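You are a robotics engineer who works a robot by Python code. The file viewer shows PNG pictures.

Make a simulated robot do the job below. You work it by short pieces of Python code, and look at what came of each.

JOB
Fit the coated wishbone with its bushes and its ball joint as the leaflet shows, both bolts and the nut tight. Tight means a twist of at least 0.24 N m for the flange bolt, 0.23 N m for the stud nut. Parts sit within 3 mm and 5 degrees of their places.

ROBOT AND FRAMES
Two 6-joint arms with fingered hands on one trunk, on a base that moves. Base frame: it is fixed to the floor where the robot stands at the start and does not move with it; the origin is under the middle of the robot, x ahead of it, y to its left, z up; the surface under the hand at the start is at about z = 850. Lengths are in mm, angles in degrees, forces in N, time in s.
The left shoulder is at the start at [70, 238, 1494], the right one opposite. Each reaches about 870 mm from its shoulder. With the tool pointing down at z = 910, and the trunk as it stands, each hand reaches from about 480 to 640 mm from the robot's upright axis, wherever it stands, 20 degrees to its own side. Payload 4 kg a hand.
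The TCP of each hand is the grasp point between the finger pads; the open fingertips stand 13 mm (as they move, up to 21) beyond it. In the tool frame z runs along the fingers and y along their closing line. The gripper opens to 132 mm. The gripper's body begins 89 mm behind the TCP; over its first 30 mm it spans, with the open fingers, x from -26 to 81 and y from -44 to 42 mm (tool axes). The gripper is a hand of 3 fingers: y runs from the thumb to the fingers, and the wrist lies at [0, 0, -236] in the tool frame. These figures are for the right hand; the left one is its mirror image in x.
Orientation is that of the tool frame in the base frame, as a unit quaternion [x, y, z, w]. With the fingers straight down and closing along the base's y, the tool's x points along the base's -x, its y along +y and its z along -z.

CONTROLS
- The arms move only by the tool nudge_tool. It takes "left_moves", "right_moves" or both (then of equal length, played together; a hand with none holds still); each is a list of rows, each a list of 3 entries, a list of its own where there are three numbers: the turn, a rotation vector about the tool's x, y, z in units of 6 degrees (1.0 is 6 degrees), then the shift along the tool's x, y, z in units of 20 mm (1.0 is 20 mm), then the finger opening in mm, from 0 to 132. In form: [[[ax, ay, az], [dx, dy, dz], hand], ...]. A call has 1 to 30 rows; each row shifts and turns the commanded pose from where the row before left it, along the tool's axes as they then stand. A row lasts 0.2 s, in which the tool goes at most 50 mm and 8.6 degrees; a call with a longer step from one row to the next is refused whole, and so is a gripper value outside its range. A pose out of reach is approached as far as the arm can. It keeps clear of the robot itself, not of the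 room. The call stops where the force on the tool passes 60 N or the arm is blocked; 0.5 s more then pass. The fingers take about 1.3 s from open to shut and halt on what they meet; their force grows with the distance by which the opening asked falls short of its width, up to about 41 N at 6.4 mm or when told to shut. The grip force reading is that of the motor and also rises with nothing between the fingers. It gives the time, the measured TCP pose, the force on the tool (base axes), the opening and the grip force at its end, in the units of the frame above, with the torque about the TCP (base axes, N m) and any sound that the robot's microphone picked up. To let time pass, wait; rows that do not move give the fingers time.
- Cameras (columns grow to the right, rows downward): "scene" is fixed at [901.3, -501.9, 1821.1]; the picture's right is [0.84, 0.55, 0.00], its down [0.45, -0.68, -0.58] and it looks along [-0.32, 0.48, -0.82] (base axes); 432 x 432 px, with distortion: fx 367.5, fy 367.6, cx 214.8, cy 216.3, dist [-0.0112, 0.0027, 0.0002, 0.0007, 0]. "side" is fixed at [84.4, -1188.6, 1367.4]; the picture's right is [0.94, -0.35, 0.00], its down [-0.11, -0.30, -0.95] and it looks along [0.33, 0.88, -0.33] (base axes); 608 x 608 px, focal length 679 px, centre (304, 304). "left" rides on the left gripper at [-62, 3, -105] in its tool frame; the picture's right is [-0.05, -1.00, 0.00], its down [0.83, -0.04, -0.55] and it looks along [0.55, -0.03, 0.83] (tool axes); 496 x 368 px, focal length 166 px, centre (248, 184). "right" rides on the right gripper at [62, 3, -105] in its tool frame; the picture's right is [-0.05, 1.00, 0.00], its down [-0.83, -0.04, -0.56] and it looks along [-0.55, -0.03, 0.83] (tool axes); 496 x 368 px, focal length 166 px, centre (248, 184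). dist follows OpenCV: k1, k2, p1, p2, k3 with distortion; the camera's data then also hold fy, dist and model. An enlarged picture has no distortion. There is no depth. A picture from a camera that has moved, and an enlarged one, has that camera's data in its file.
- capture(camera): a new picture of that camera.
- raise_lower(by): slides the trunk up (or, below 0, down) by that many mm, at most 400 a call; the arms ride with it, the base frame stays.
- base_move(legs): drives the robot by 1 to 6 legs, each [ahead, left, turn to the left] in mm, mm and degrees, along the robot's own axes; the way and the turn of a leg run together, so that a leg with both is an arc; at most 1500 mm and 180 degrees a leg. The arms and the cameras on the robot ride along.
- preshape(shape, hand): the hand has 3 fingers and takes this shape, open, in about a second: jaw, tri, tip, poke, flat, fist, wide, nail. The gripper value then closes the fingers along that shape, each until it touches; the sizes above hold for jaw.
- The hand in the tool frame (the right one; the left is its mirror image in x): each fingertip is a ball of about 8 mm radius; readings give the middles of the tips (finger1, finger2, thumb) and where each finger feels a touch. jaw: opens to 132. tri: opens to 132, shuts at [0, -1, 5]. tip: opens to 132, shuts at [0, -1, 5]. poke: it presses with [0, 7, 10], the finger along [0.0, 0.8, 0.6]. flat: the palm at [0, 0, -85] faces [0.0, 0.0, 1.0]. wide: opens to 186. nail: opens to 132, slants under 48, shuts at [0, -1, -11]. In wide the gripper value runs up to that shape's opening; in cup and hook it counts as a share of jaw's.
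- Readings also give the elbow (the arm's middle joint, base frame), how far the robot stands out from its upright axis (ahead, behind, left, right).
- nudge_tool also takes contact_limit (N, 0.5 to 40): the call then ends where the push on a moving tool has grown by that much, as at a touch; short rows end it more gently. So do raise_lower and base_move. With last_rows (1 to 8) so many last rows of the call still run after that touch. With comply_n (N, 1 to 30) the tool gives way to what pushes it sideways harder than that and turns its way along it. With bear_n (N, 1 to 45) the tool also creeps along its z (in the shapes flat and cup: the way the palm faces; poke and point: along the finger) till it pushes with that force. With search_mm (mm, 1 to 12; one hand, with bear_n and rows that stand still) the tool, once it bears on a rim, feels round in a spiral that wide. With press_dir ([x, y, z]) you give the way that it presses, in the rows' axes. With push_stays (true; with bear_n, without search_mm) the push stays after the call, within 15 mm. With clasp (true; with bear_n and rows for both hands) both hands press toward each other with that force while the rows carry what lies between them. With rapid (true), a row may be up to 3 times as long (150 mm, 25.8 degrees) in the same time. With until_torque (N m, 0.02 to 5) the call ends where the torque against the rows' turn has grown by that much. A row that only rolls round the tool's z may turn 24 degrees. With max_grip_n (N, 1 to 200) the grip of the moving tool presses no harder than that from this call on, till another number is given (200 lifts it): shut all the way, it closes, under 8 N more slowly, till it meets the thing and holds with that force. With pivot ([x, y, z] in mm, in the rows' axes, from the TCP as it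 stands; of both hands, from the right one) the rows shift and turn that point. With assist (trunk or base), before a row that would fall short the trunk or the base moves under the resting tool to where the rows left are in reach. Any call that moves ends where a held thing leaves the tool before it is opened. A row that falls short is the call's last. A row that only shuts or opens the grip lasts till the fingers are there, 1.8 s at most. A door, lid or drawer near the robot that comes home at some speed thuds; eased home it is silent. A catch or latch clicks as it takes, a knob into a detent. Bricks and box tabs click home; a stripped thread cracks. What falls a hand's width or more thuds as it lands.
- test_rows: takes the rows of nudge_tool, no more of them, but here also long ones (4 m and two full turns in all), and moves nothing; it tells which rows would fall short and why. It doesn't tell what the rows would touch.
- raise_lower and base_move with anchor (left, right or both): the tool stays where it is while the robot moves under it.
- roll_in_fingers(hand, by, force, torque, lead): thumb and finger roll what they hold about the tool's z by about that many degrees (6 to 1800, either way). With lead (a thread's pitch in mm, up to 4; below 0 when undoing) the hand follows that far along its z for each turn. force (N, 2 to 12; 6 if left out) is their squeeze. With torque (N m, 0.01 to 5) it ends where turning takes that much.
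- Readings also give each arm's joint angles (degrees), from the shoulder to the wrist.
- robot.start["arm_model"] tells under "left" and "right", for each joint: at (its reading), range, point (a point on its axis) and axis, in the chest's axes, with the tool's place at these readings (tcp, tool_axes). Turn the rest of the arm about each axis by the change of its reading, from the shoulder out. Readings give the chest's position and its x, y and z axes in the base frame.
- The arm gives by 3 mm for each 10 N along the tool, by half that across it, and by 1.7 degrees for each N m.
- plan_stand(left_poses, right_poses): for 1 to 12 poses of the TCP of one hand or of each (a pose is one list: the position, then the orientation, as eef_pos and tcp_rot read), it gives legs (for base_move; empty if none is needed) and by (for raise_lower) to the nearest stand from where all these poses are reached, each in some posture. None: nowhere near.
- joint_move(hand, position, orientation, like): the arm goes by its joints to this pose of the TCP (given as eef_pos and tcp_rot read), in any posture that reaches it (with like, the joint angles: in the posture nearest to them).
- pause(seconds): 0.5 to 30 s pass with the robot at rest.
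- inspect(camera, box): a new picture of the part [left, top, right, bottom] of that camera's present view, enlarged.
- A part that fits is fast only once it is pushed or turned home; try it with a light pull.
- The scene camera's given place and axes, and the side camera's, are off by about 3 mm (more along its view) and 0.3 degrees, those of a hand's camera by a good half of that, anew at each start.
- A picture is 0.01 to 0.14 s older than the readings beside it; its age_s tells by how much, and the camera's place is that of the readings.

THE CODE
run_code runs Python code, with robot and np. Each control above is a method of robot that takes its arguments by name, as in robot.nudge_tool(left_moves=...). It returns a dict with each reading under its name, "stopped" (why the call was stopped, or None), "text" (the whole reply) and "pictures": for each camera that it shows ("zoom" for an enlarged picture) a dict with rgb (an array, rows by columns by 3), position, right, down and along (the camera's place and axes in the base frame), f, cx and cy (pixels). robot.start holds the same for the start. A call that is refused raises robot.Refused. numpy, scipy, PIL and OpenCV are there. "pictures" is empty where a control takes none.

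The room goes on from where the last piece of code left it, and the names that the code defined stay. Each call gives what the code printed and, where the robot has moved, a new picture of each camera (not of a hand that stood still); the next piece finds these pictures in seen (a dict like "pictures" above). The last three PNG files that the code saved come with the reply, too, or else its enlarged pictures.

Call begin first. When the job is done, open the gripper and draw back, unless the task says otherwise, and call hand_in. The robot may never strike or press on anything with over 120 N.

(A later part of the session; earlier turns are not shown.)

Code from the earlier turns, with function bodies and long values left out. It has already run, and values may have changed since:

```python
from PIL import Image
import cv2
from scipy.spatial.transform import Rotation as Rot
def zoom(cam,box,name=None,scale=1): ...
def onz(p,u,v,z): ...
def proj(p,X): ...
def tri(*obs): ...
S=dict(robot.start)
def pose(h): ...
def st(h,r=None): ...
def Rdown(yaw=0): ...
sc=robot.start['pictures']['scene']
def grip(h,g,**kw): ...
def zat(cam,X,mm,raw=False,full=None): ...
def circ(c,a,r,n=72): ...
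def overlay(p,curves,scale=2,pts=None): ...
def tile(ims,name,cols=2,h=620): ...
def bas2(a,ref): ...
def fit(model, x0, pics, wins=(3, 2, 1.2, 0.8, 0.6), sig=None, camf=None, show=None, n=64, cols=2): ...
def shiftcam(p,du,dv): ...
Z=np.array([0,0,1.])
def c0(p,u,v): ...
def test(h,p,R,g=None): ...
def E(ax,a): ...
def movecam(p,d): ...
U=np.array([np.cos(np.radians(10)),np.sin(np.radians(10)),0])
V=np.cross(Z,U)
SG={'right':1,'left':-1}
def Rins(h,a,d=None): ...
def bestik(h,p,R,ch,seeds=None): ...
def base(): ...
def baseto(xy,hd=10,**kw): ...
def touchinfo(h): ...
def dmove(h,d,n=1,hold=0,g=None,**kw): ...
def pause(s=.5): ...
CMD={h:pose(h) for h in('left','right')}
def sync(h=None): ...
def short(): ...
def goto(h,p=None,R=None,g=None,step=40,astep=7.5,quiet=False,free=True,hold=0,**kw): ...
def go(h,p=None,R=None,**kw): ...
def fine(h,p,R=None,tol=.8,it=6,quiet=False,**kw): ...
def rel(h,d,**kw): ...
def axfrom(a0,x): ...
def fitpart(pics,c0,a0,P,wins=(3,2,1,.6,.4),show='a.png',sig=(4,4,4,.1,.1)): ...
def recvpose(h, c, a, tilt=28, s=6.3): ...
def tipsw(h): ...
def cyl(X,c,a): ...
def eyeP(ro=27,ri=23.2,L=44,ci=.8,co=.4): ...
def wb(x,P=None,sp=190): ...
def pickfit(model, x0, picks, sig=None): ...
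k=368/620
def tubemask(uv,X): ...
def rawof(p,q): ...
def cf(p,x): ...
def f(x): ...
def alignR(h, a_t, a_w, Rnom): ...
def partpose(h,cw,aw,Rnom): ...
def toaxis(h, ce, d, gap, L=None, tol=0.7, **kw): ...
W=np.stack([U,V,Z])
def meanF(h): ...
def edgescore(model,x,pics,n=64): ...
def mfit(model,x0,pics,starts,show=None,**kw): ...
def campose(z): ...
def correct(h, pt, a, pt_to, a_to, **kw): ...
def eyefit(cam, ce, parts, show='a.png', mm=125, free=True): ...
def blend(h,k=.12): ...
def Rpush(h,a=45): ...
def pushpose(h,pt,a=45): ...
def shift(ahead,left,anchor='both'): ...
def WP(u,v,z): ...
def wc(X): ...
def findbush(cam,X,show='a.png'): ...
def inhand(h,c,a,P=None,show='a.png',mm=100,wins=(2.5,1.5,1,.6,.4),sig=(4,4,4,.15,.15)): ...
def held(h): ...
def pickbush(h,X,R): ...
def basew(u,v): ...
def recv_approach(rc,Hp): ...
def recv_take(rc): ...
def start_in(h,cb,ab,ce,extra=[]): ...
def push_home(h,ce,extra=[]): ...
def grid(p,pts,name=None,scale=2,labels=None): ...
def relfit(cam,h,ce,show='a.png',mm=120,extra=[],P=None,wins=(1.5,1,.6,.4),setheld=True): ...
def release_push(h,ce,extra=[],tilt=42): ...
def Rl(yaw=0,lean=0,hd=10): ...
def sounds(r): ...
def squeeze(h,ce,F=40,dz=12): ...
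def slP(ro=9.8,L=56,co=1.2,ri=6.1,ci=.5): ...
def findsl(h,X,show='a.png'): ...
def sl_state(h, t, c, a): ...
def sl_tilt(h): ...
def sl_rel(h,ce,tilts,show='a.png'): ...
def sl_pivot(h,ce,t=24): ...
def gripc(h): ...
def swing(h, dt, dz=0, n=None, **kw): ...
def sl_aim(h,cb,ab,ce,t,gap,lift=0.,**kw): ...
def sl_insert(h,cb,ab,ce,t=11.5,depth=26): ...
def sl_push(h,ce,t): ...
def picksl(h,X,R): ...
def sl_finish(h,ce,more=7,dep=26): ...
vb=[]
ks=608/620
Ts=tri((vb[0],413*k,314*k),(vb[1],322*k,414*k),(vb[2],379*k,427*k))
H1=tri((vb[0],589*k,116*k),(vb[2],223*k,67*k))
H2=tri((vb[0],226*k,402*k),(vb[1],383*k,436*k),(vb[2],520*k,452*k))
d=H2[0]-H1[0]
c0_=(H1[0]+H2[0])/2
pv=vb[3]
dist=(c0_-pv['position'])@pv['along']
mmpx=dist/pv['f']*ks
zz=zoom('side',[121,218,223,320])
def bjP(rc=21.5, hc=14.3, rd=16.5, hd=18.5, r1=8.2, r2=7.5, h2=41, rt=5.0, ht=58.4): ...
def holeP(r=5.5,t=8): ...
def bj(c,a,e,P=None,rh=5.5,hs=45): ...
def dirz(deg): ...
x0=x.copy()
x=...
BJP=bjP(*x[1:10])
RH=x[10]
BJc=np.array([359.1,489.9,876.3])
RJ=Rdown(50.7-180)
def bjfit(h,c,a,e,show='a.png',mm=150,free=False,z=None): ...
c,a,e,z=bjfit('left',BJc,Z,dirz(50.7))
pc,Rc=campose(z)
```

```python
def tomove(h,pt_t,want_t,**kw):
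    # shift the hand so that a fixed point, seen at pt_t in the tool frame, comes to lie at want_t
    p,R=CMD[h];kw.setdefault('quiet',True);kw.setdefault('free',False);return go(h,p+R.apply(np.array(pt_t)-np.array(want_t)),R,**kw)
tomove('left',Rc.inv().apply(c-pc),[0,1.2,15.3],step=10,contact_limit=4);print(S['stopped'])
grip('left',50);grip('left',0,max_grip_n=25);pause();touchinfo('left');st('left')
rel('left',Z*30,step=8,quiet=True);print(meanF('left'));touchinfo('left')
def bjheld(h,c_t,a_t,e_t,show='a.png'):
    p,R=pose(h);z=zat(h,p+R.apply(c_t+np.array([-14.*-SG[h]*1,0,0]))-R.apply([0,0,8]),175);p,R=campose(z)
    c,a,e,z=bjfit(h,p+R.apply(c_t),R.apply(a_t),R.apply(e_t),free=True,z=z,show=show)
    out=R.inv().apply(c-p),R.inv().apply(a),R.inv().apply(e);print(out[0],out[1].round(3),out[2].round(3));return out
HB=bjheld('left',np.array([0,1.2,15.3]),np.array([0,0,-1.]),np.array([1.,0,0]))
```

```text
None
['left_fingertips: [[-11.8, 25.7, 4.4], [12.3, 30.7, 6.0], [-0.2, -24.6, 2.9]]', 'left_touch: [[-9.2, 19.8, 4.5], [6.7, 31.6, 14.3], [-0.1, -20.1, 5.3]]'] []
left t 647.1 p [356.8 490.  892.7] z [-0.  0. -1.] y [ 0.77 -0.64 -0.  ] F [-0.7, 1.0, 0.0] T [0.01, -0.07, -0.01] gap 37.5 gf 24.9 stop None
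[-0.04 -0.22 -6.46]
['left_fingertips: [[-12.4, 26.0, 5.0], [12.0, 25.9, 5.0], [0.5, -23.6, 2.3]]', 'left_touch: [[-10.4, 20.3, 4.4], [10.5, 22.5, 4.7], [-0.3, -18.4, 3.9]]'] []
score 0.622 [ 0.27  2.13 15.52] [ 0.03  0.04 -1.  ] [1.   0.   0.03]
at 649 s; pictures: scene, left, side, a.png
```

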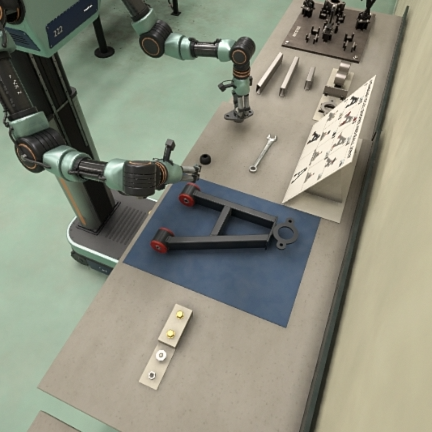

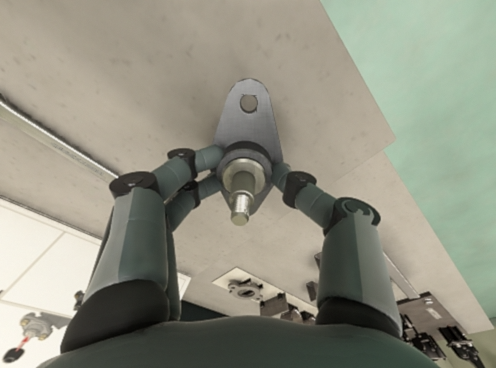

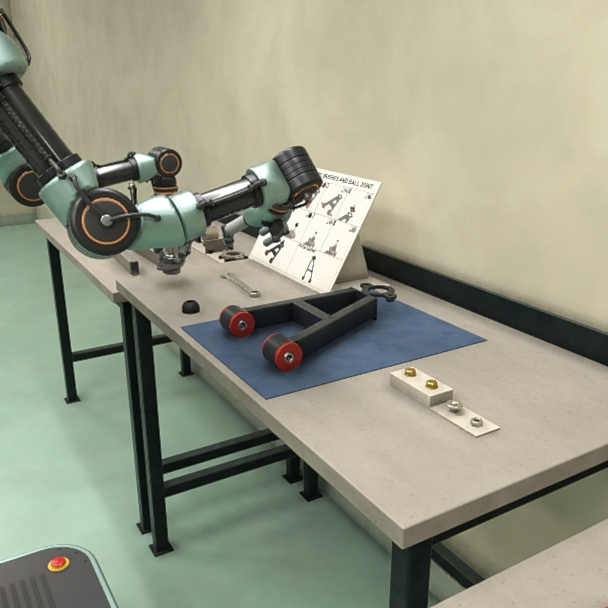

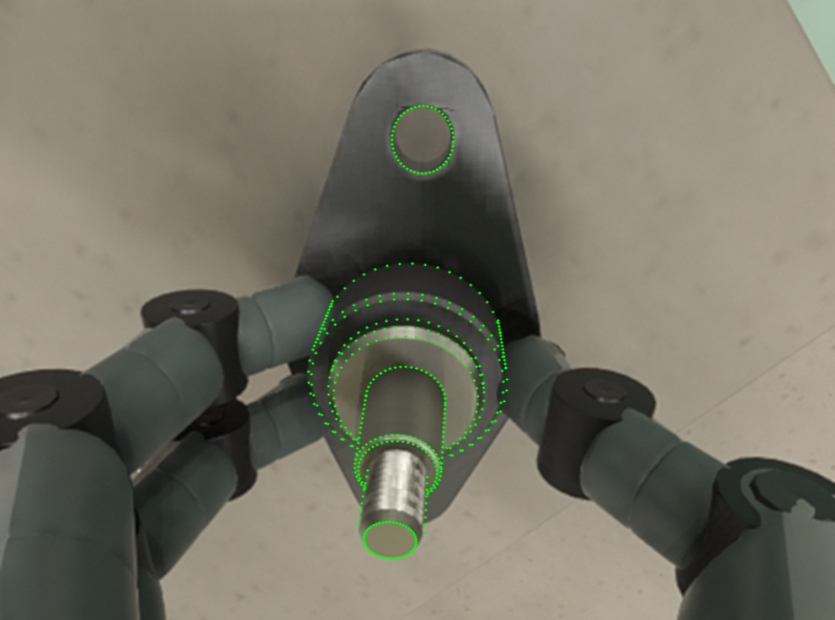

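```python
go('left',WP(10,470,90),Rdown(-80),quiet=True,step=25,astep=6)
basew(-520,-10);print(wc(pose('left')[0]),wc(pose('right')[0]))
HB=bjheld('left',*HB,show=None);touchinfo('left')
go('left',WP(30,190,90),Rdown(-80),quiet=True,step=25)
basew(-520,-130)
basew(-250,-130);print(wc(pose('left')[0]),wc(pose('right')[0]))
HB=bjheld('left',*HB);touchinfo('left')
RGc=onz(sc,285,232,900);print(RGc,wc(RGc))
zr=[zat('left',RGc,170),zat('side',RGc,150),zat('scene',RGc,150),zat('right',RGc,150)]
tile([p['rgb'] for p in zr],'b.png')
```

```text
base [-76.7, -118.6, 10.4] None [-68.2, -116.2, 1425.1]
[  9.18 228.27  89.6 ] [  10.38 -192.22  179.7 ]
score 0.658 [ 0.18  1.94 15.74] [ 0.03  0.04 -1.  ] [1.   0.   0.04]
['left_fingertips: [[-11.9, 25.8, 3.9], [12.0, 25.9, 5.0], [0.4, -24.4, 2.3]]', 'left_touch: [[-9.4, 20.5, 3.5], [9.3, 21.3, 4.9], [0.0, -17.4, 4.1]]'] []
base [-52.7, -223.8, 10.4] None [-49.3, -224.2, 1424.9]
base [207.0, -184.3, 10.4] None [209.0, -184.9, 1424.9]
[294.54  74.69  89.9 ] [ 275.67 -307.03  179.8 ]
score 0.686 [-0.01  1.34 16.3 ] [ 0.06  0.01 -1.  ] [1.   0.01 0.06]
['left_fingertips: [[-12.2, 23.7, 3.6], [12.0, 24.3, 5.7], [-0.6, -25.6, 3.7]]', 'left_touch: [[-10.3, 20.4, 4.6], [8.8, 20.4, 5.5], [-0.1, -18.6, 3.7]]'] []
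[750.17 110.86 900.  ] [332.7  66.1  18. ]
at 660 s; pictures: scene, right, left, side, a.png, b.png
```

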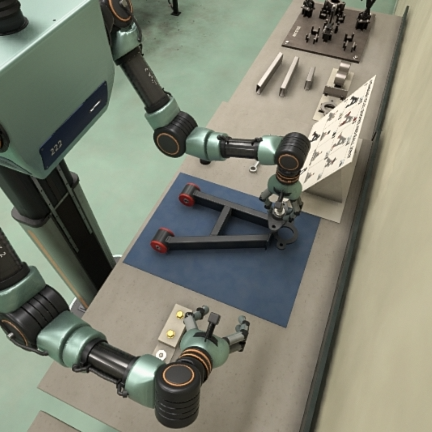

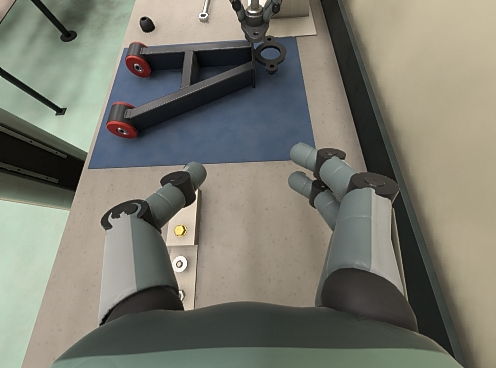

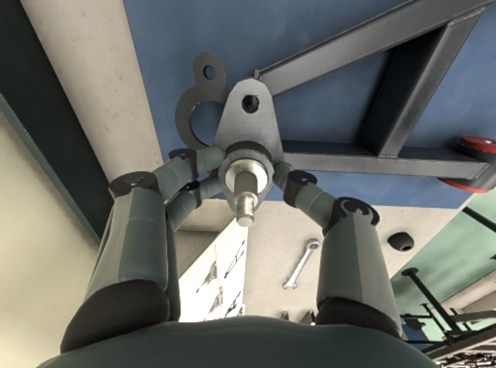

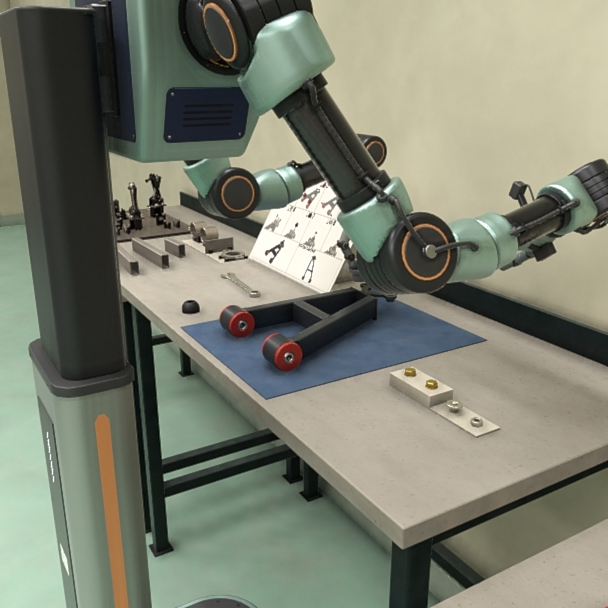

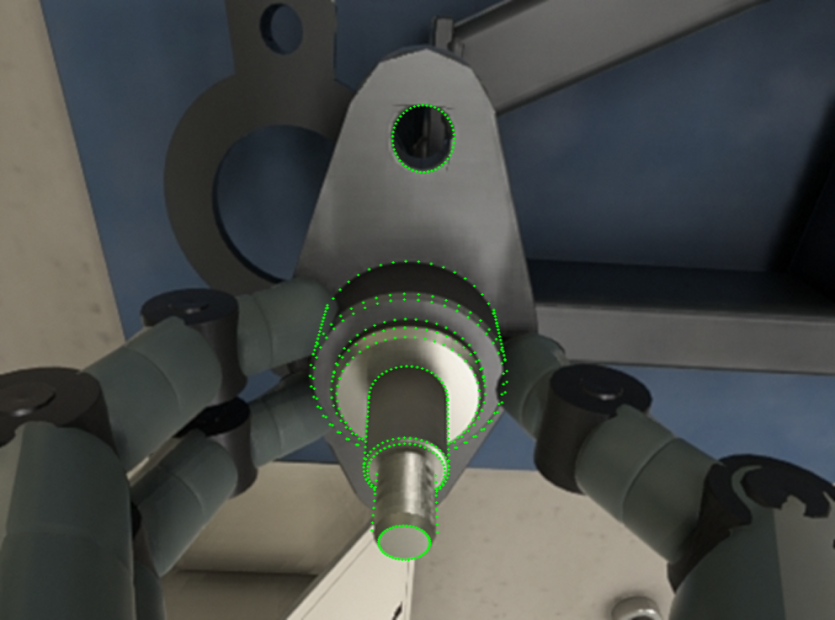

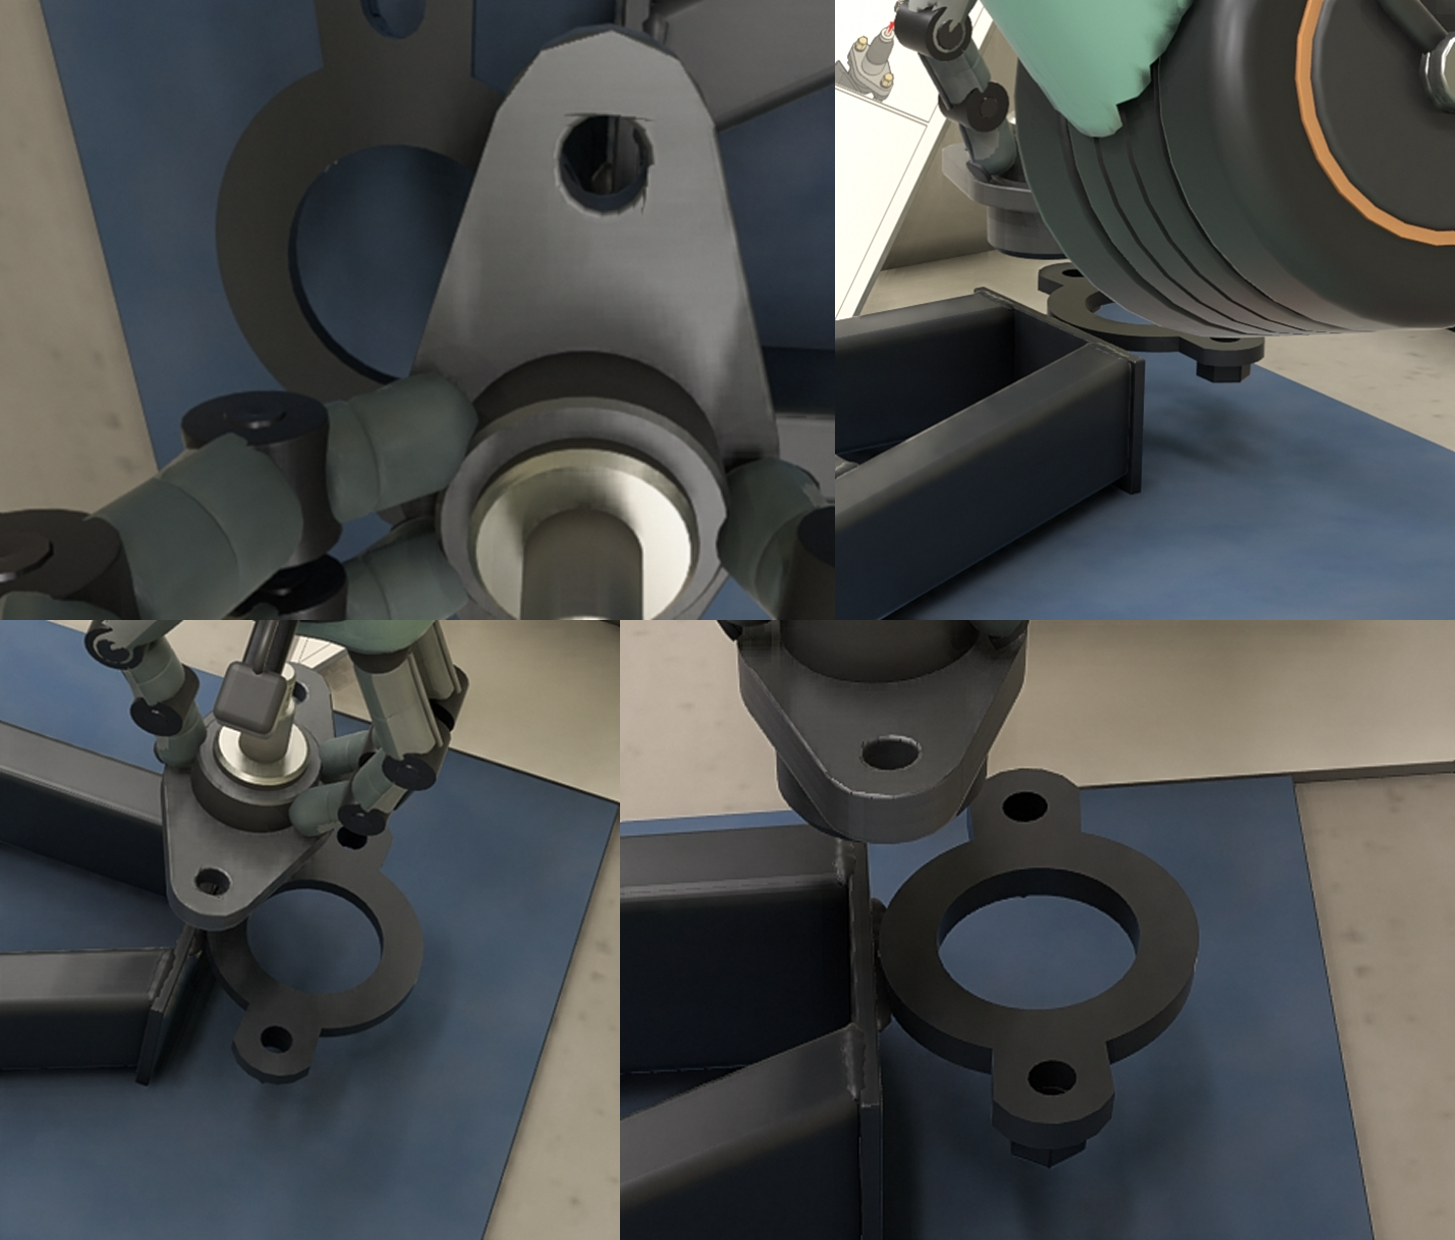

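```python
kc=432/620
h1=tri((zr[3],432*k,458*k),(zr[2],277*kc,420*kc));h2=tri((zr[3],405*k,186*k),(zr[2],352*kc,217*kc));print(h1,h2,np.linalg.norm(h1[0]-h2[0]))
def thin(r): return [(r,-.01),(r+.01,-.01),(r+.01,0),(r,0)]
def ring(c,e,ri=23.7,ro=38,rh=5.3,t=8,a=Z):
    return [(c,a,[(ri,-t),(ro,-t),(ro,0),(ri,0)],[0,2,3]),(c+e*45,a,thin(rh),[3]),(c-e*45,a,thin(rh),[3])]
pk=[(zr[3],0,3,u*k,v*k) for u,v in[(318,318),(519,318),(418,248),(418,390)]]+[(zr[3],0,2,579*k,318*k),(zr[3],0,2,260*k,318*k)]+[(zr[3],2,3,u*k,v*k) for u,v in[(407,458),(457,458),(432,441),(432,476)]]+[(zr[3],1,3,u*k,v*k) for u,v in[(382,186),(428,186),(405,171),(405,202)]]
x=pickfit(lambda x:ring(x[:3],dirz(100+x[3]),*x[4:7]),np.r_[(h1[0]+h2[0])/2,0,23.7,38,5.3],pk,sig=np.array([5,5,3,2,2,2,1]));print(x)
x=fit(lambda x,i:ring(x[:3],dirz(100+x[3]),*x[4:7]),x,[zr[3]],wins=(.8,.6,.4),sig=[2,2,2,1,1,1,1],show='a.png');print(x,wc(x[:3]))
RGx=x
```

```text
(array([759.76,  67.21, 897.05]), [1.01, 1.01]) (array([743.64, 156.01, 897.73]), [0.96, 0.96]) 90.25044270234817
pick res [-0.  -0.1  0.   0.1  0.1 -0.1  0.1  0.  -0.2 -0.   0.1 -0.   0.1 -0.1]
[750.98 107.91 899.99   0.2   23.41  37.08   5.53]
fit med/n [(0.09, 251)]
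[751.07 107.93 900.     0.23  23.48  37.2    5.26] [333.08  63.05  18.  ]
at 660 s; pictures: a.png
```

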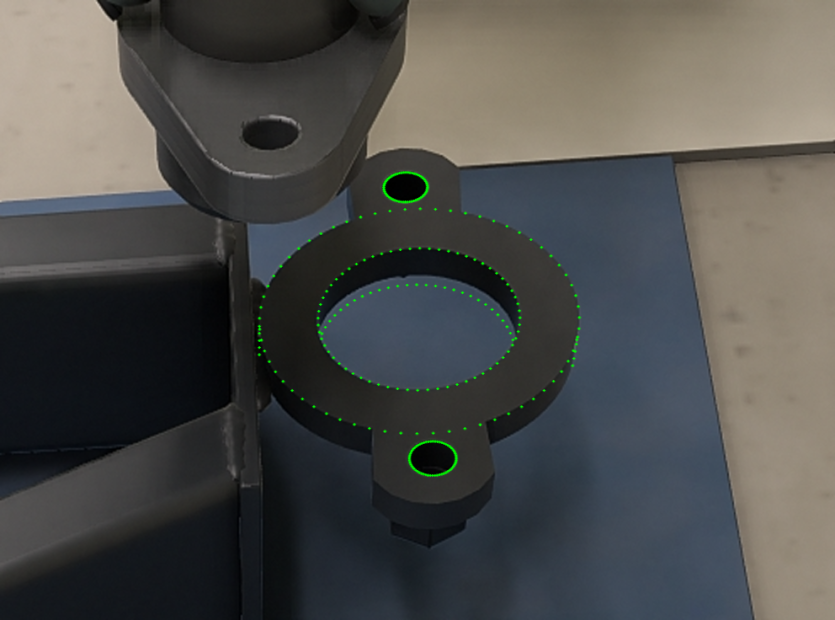

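```python
RP=(23.5,37.2,5.3,6)
def flange_outline(c,a,e,s=0):
    f=np.cross(a,e);t=np.linspace(0,2*np.pi,40)
    pts=[c+a*s+r*(np.outer(np.cos(t),e)+np.outer(np.sin(t),f))+e*o for r,o in((29.5,0),(14.5,45),(14.5,-45))]
    return np.vstack(pts)
def occl(z,hulls,grow=4):
    H,Wd=z['rgb'].shape[:2];m=np.zeros((H,Wd),np.uint8)
    for X in hulls: cv2.fillConvexPoly(m,cv2.convexHull(np.clip(proj(z,X),-5000,5000).astype(np.int32)),1)
    m=cv2.dilate(m,np.ones((2*grow+1,2*grow+1),np.uint8))
    return lambda uv,X:m[np.clip(uv[:,1].astype(int),0,H-1),np.clip(uv[:,0].astype(int),0,Wd-1)]==0
def sph(c,r): 
    g=np.array([[i,j,l] for i in(-1,0,1) for j in(-1,0,1) for l in(-1,0,1) if (i,j,l)!=(0,0,0)],float);return c+r*g/np.linalg.norm(g,axis=1)[:,None]
def fingerhulls(h,p,R):
    out=[]
    for t in S[h+'_fingertips']:
        t=np.array(t);sg=np.sign(t[1]) or 1
        k1=t+[0,sg*14,-19];k2=np.array([t[0],sg*max(abs(t[1])+24,42),-42])
        out+=[p+R.apply(np.vstack([sph(t,10),sph(k1,13)])),p+R.apply(np.vstack([sph(k1,13),sph(k2,15)]))]
    return out
def bj_ring(h,RGc,show='a.png'):
    global HB
    p,R=pose(h);z=zat(h,(RGc+p+R.apply(HB[0]))/2-V*15+Z*5,210);p,R=campose(z)
    c,a,e,z=bjfit(h,p+R.apply(HB[0]),R.apply(HB[1]),R.apply(HB[2]),free=True,z=z,show='b.png')
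    HB=R.inv().apply(c-p),R.inv().apply(a),R.inv().apply(e)
    z2=dict(z);z2['mask']=occl(z,[np.vstack([flange_outline(c,a,e),flange_outline(c,a,e,-8)]),np.vstack([circ(c-a*26,a,24),circ(c,a,24)])]+fingerhulls(h,p,R),2)
    dn=np.array(z['down']);rt=np.array(z['right'])
    x=mfit(lambda x,i:ring(x[:3],dirz(100+x[3]),*RP),np.r_[RGc,.2],[z2],[np.r_[d,0] for d in(0*dn,2*dn,-2*dn,2*rt,-2*rt)],wins=(2.5,1.5,.8,.4),sig=[3,3,1,.5],show=show)
    print('ring',x,'boss bottom - ring',W@(c-a*26-x[:3]),'axis',(W@a).round(3),'e',(W@e).round(3));return c,a,e,x
c,a,e,xr=bj_ring('left',np.array([751.3,109,899.3]))
```

```text
score 0.688 score 0.722 ring [752.4  104.33 901.53  -0.13] boss bottom - ring [-35.83  13.87  26.72] axis [0.01 0.06 1.  ] e [ 0.01  1.   -0.06]
at 660 s; pictures: b.png, a.png
```

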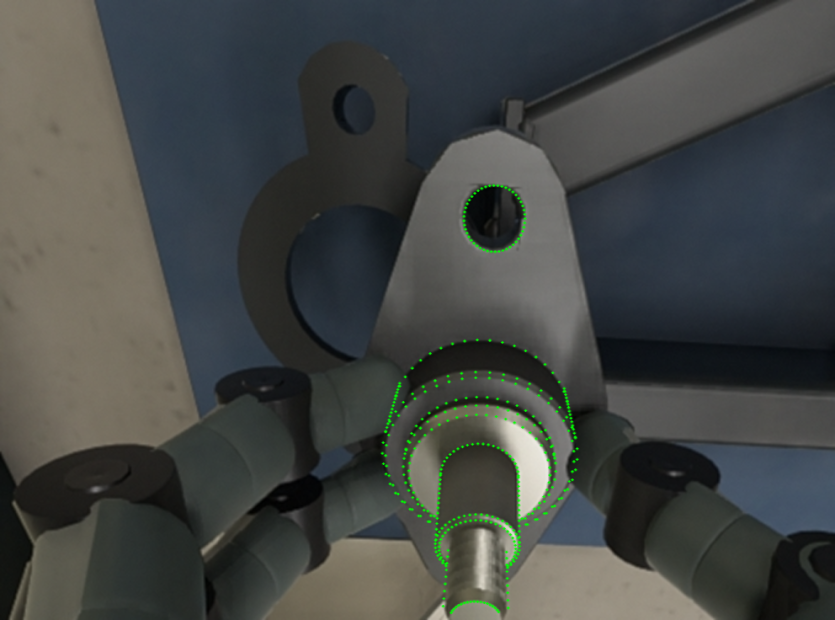

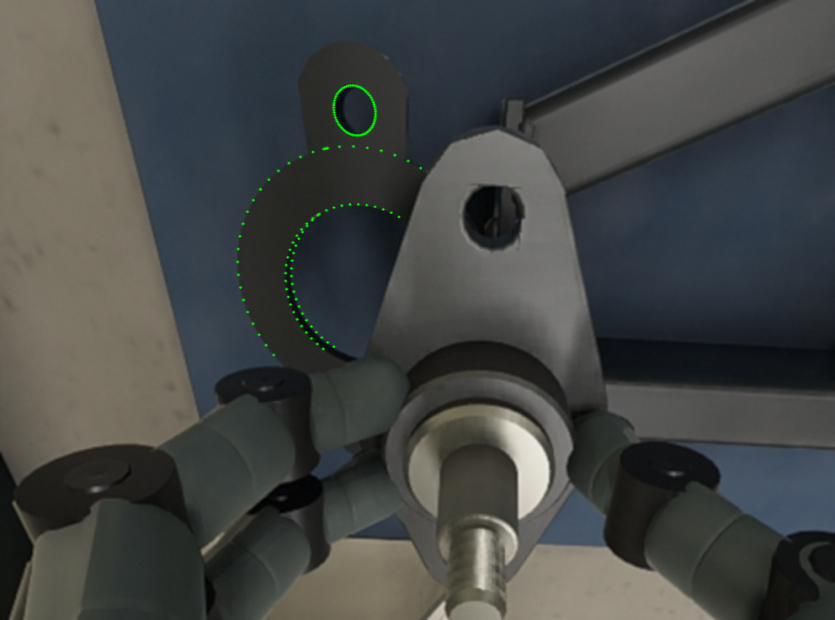

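```python
def bj_correct(h,c,a,e,cto,eto,**kw):
    M0=np.stack([e,np.cross(a,e),a],1);M1=np.stack([eto,np.cross(Z,eto),Z],1);dR=Rot.from_matrix(M1@M0.T)
    p,R=CMD[h];kw.setdefault('quiet',True);kw.setdefault('free',False);return go(h,cto+dR.apply(p-c),dR*R,**kw)
go('right',WP(325,-130,90),Rins('right',12),quiet=True,g=110)
bj_correct('left',c,a,e,xr[:3]+Z*(26+20),dirz(100.1))
rel('left',-Z*15,quiet=True,free=False,step=5,contact_limit=4);pause()
c,a,e,xr=bj_ring('left',xr[:3])
RGc=xr[:3]
z=zat('right',RGc+Z*15,130);tile([z['rgb'],zat('scene',RGc+Z*15,130)['rgb']],'c.png')
```

```text
Traceback (most recent call last):
  File "code90", line 5, in <module>
    go('right',WP(325,-130,90),Rins('right',12),quiet=True,g=110)
    ~~^^^^^^^^^^^^^^^^^^^^^^^^^^^^^^^^^^^^^^^^^^^^^^^^^^^^^^^^^^^
  File "code22", line 29, in go
    if not ok: raise Exception(t)
               ^^^^^^^^^^^^^^^^^^
Exception: right hand would fall short: row 6 (row 6: the arm is stretched; short by 9.0 mm and 1.0 degrees; the last pose is in reach with the trunk moved by -100.0 mm; with assist the robot looks for a place from which the rows are in reach)
at 660 s; pictures: scene, side
```

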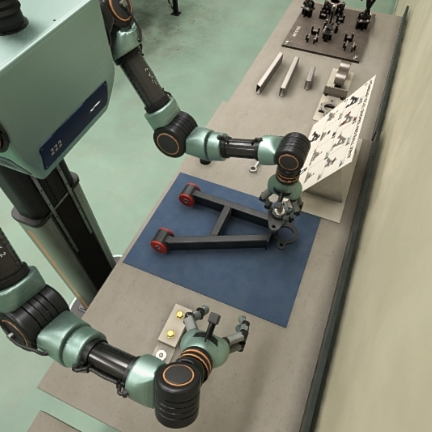

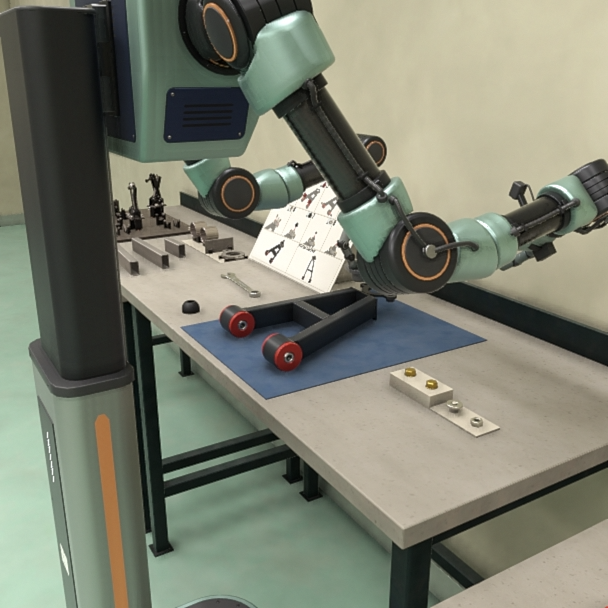

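```python
go('right',WP(260,-130,75),E('z',-22)*Rins('right',15),quiet=True,g=110);print(S['right_joint angles'])
bj_correct('left',c,a,e,xr[:3]+Z*(26+20),dirz(100.1))
rel('left',-Z*15,quiet=True,free=False,step=5,contact_limit=4);pause()
c,a,e,xr=bj_ring('left',xr[:3])
RGc=xr[:3]
z=zat('right',RGc+Z*15,130);tile([z['rgb'],zat('scene',RGc+Z*15,130)['rgb']],'c.png')
```

```text
[2.9, -3.3, 0.0, 77.0, 74.6, -65.0, -4.6]
score 0.68 score 0.935 ring [751.5  104.94 902.75   0.2 ] boss bottom - ring [-0.87  0.31  4.21] axis [-0.    0.01  1.  ] e [-0.    1.   -0.01]
at 665 s; pictures: scene, right, left, side, b.png, a.png, c.png
```

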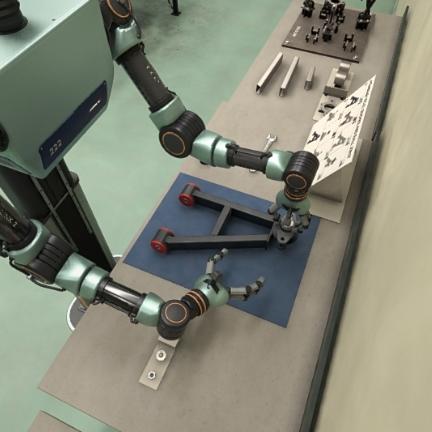

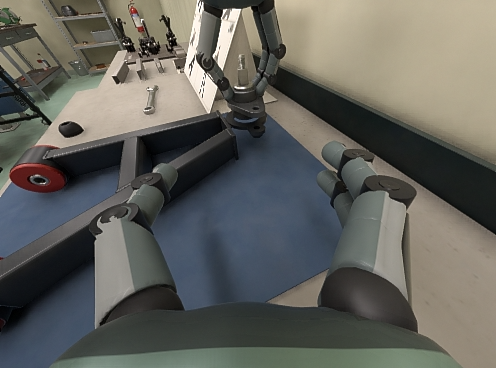

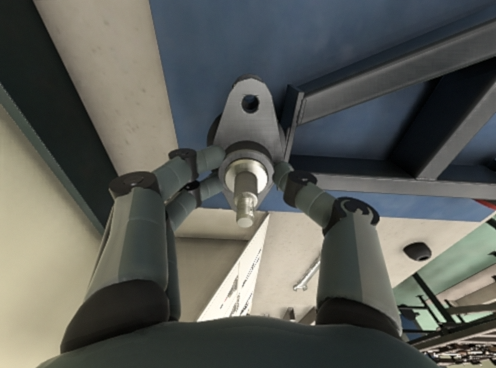

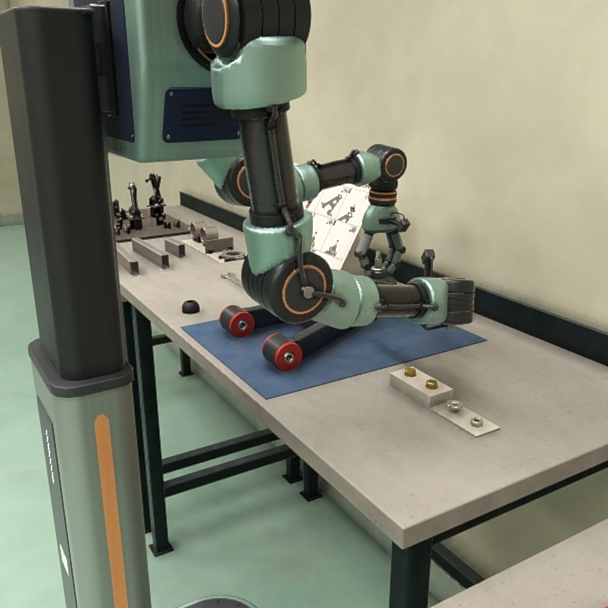

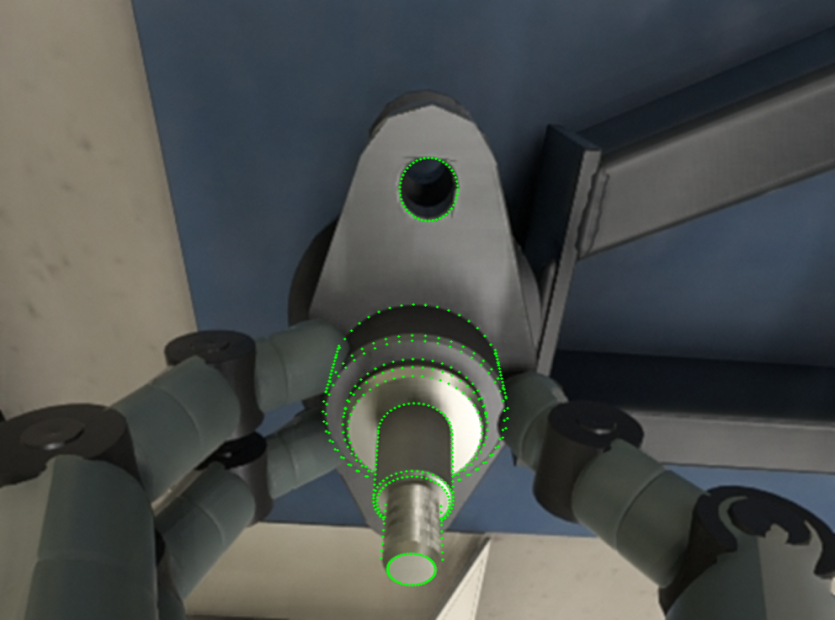

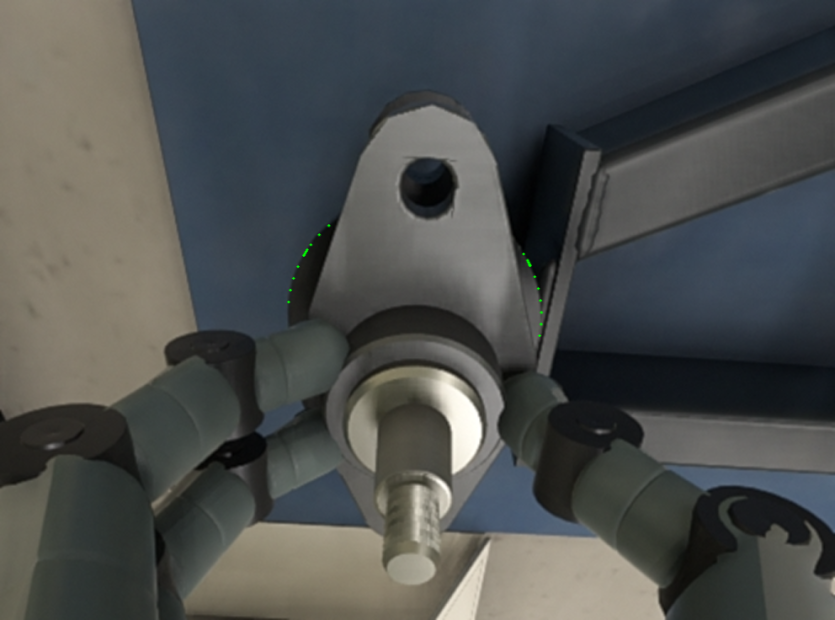

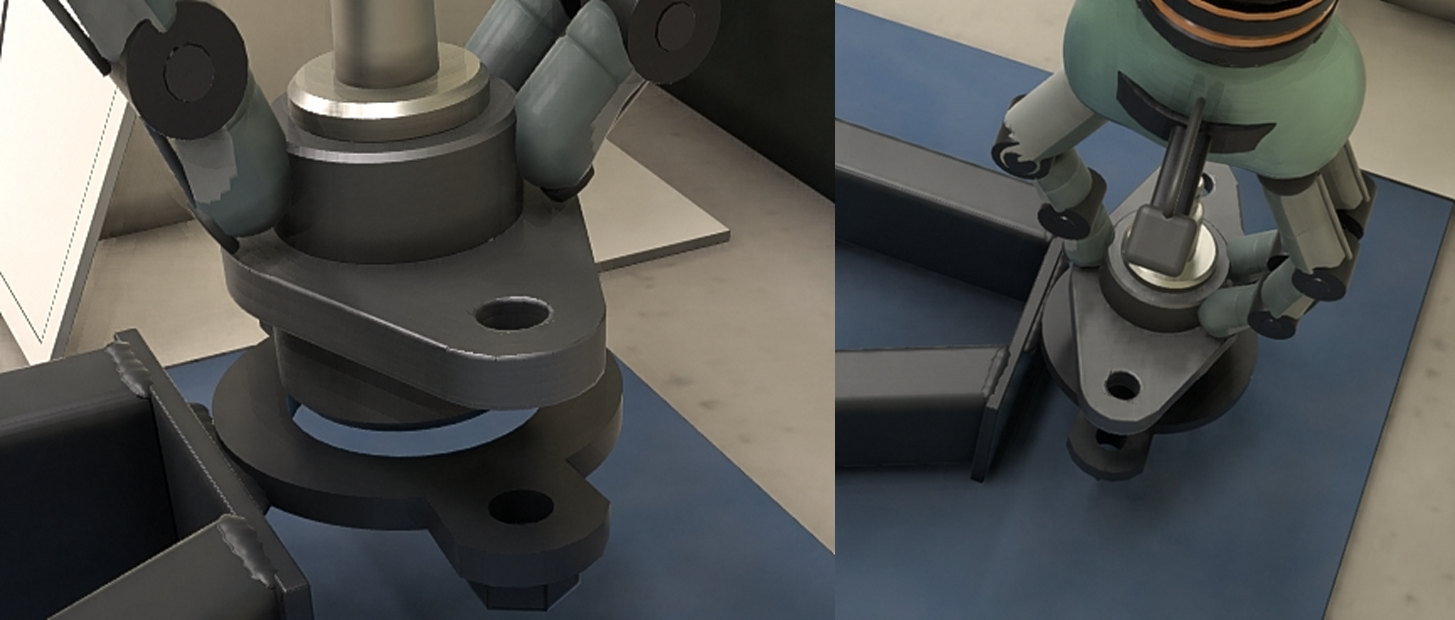

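```python
p0=CMD['left'][0]+U*.8-V*.2
go('left',p0,quiet=True,free=False,hold=2);print(W@S['left_mean force'])
for s in(3,5,7,10,14,18,20.5,22,23.5,25):
    r=go('left',p0-Z*s,quiet=True,free=False,contact_limit=6,step=2,hold=2)
    F=W@np.array(S.get('left_mean force'));print(s,wc(pose('left')[0]),F,r['stopped'],sounds(r))
    if r['stopped'] or F[2]>-1: break
z=zat('right',RGc+Z*15,130);tile([z['rgb'],zat('left',RGc-V*25,130)['rgb']],'c.png')
```

```text
[ 0.25 -0.02 -6.39]
3 [330.34  59.44  64.7 ] [ 0.09 -0.37 -6.87] None []
5 [329.95  60.12  62.7 ] [ 0.12 -0.17 -6.41] None []
7 [330.21  59.26  62.3 ] [ 0.72  0.3  -5.35] None []
10 [331.14  58.79  56.7 ] [ 0.62  0.33 -6.67] None []
14 [330.51  59.82  54.4 ] [-0.23  0.15 -6.55] None []
18 [331.01  58.61  49.7 ] [-0.12  0.59 -6.82] None []
20.5 [330.39  59.13  46.4 ] [ 0.44  1.32 -6.27] None []
22 [329.33  58.91  45.3 ] [ 0.27  0.06 -6.6 ] None []
23.5 [330.06  58.98  44.7 ] [-0.14  0.06 -4.27] None []
25 [330.06  58.98  44.5 ] [ 0.78  0.25 -0.49] None []
at 675 s; pictures: scene, left, side, c.png
```

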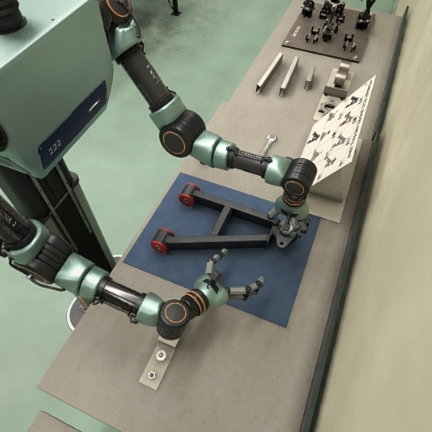

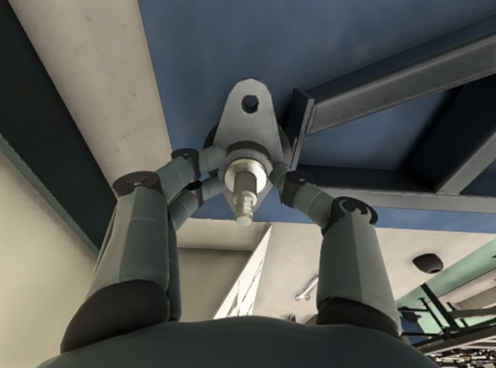

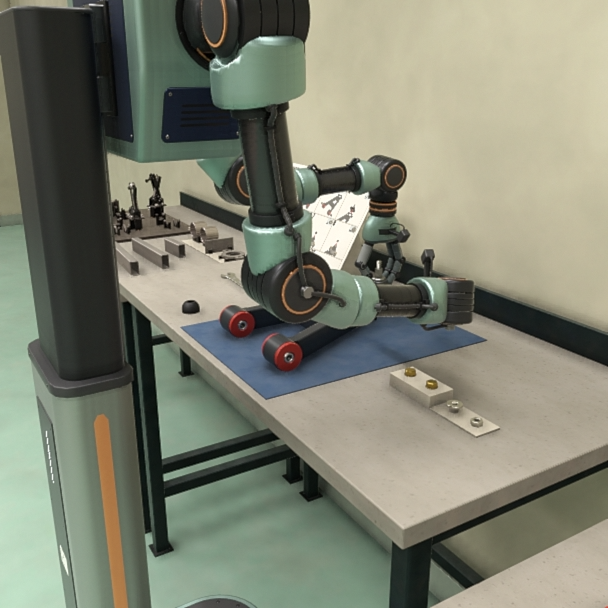

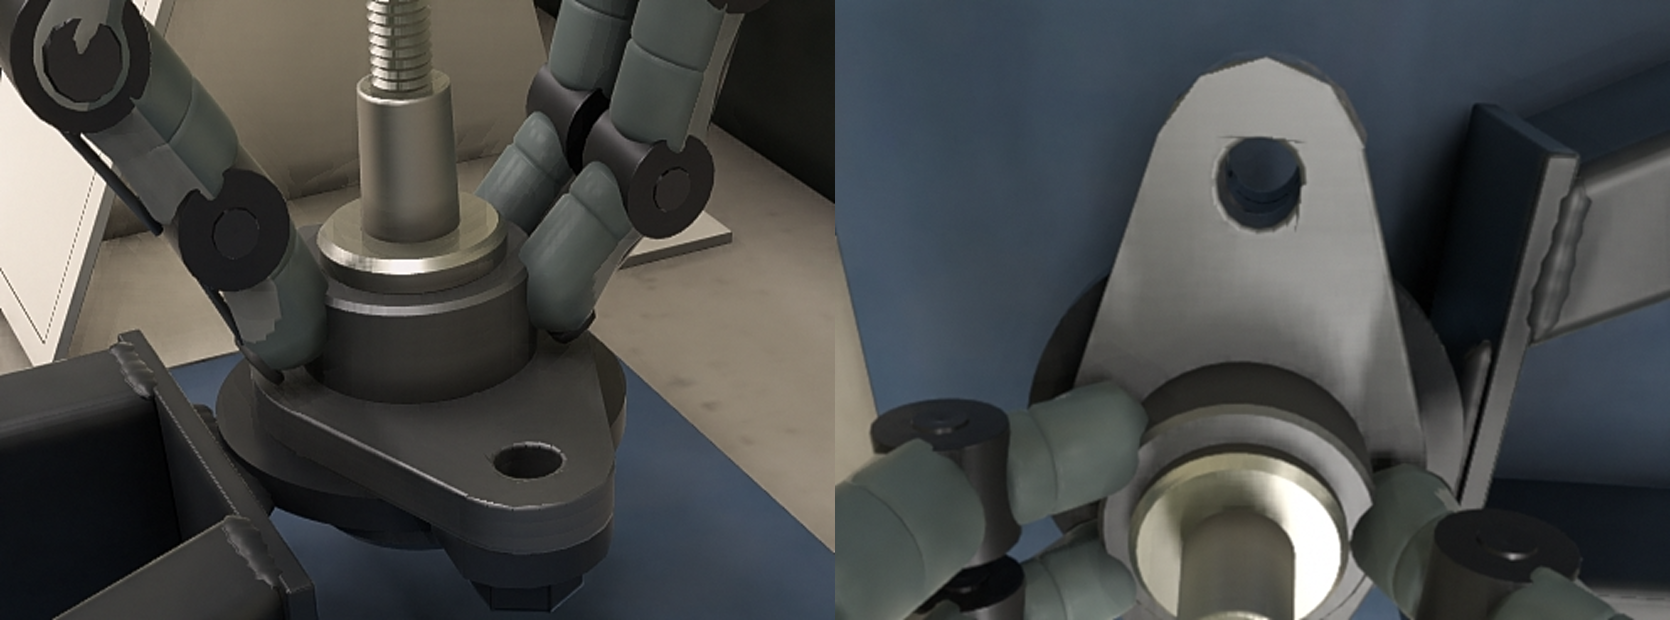

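```python
r=go('left',CMD['left'][0]-Z*2.5,quiet=True,free=False,hold=2);print(W@S['left_mean force'],sounds(r))
go('left',CMD['left'][0]+Z*2,quiet=True,free=False,hold=1)
grip('left',58);rel('left',Z*62,quiet=True,step=15)
BJs=np.array([751.6,104.7,909.9])
ims=[]
for sg in(-1,1):
    Hh_=BJs+V*45*sg
    go('left',Hh_+V*62+Z*75,Rdown(-80),quiet=True,g=90);pause()
    z=zat('left',Hh_,30);ims.append(z)
c,a,e,z=bjfit('left',BJs,Z,V,show='b.png',free=True,mm=230);print(c,a,W@e)
tile([overlay(q,[circ(BJs+V*45*sg,Z,RH)],2) for q,sg in zip(ims,(-1,1))],'a.png')
```

```text
[0.57 0.6  5.  ] []
score 0.805 [751.24 104.22 909.91] [-0.01  0.01  1.  ] [-0.02  1.   -0.01]
at 684 s; pictures: scene, left, side, b.png, a.png
```

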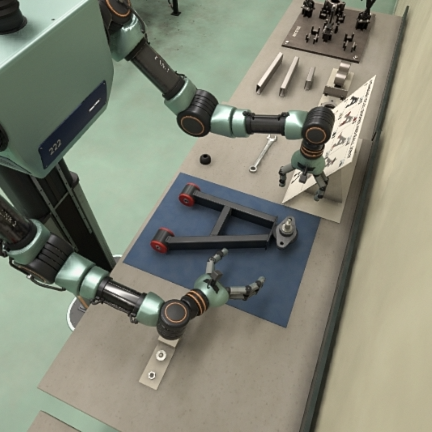

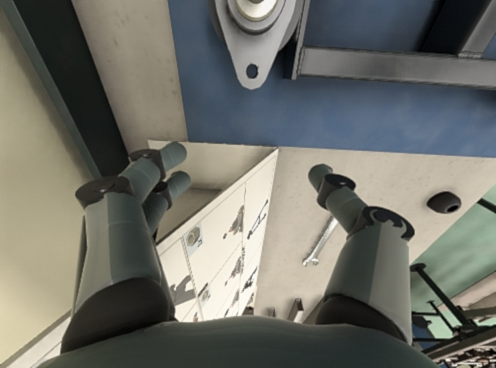

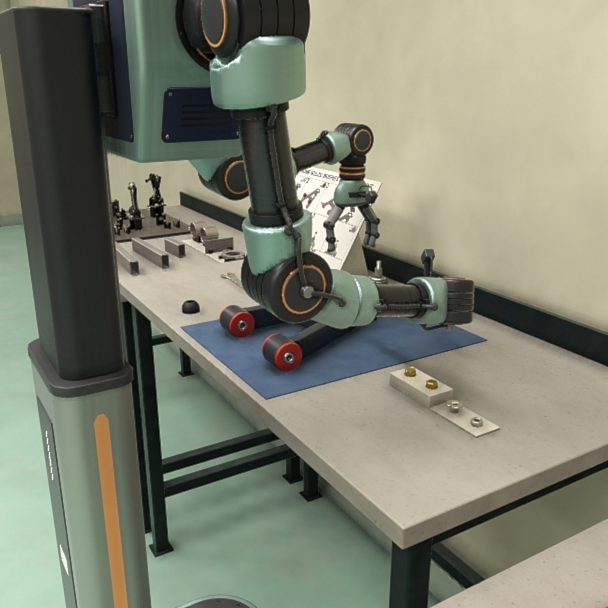

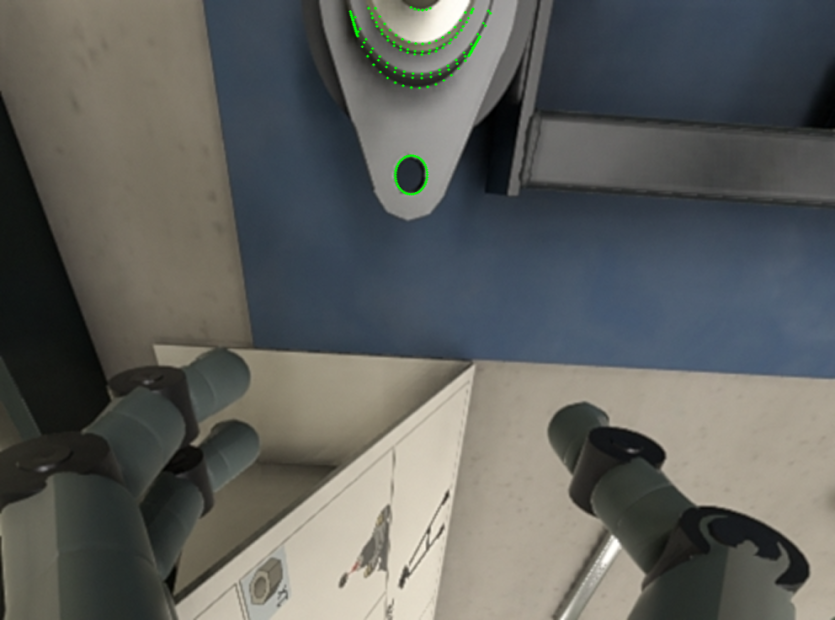

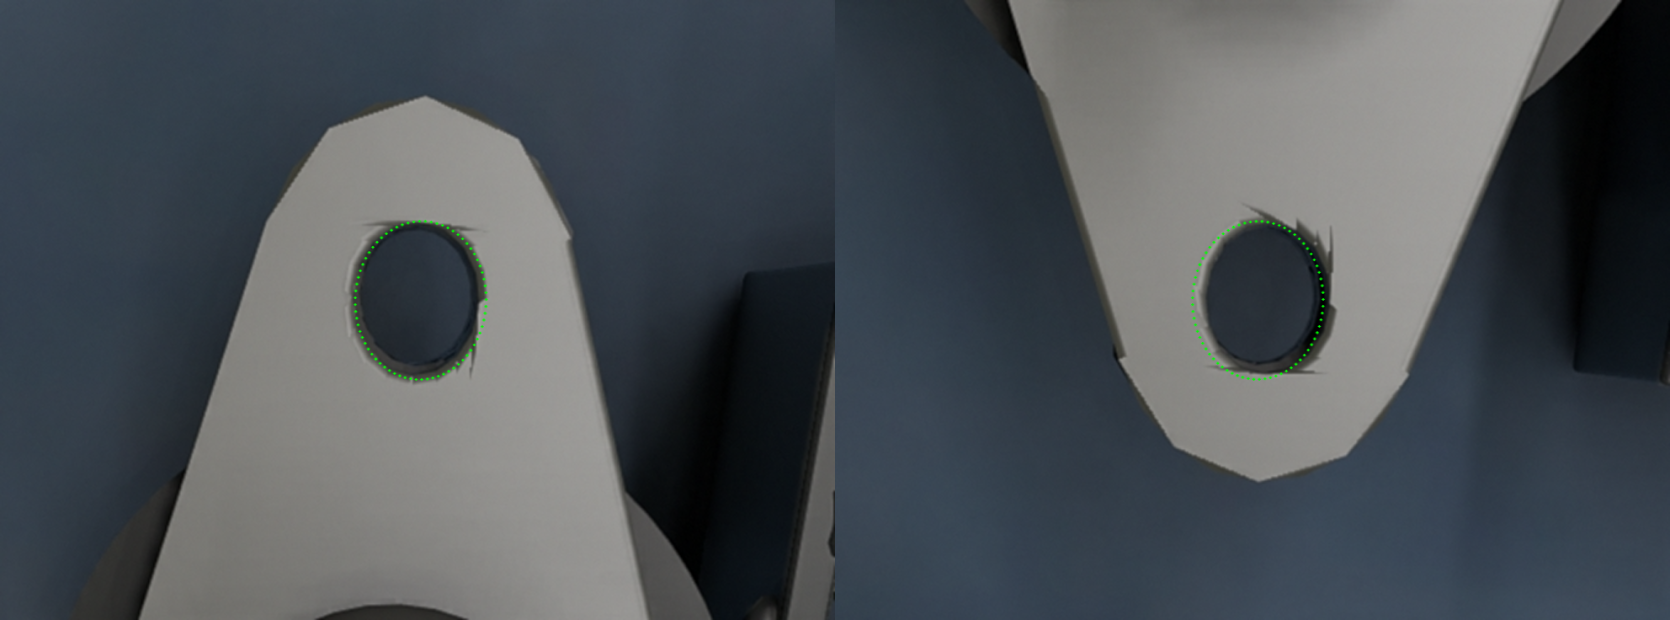

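```python
go('left',WP(270,70,125),Rl(-90,10),quiet=True)
go('left',WP(140,90,140),Rins('left',45),quiet=True)
go('right',WP(220,-230,120),Rins('right',40),quiet=True,g=60)
basew(-300,-60);print(wc(pose('left')[0]),wc(pose('right')[0]),S['left_joint angles'])
B1=np.array([631,-261,876.]);B2=np.array([641,-314,876.]);WSp=np.array([650,-370,862.]);NTp=np.array([660,-419,856.])
vv=[]
go('right',B1+Z*80-V*30,Rins('right',60),quiet=True);pause();vv.append([zat('right',X,50) for X in(B1,B2)])
go('right',B1+Z*55-V*27,Rl(-20,5),quiet=True);pause();vv.append([zat('right',X,50) for X in(B1,B2)]);print(S['right_joint angles'])
tile([q['rgb'] for v in vv for q in v],'a.png')
tile([zat('side',(B1+B2)/2,80)['rgb'],zat('side',(WSp+NTp)/2,80)['rgb']],'b.png',h=900)
```

```text
base [151.8, -126.5, 10.4] None [150.5, -123.2, 1425.7]
[ 92.21 157.28 139.4 ] [ 172.03 -160.    119.9 ] [-4.1, 34.4, 0.0, 106.9, 79.2, -90.7, 13.4]
[2.7, 2.3, 0.0, 103.9, 2.2, -101.6, -68.7]
at 697 s; pictures: scene, right, left, side, a.png, b.png
```

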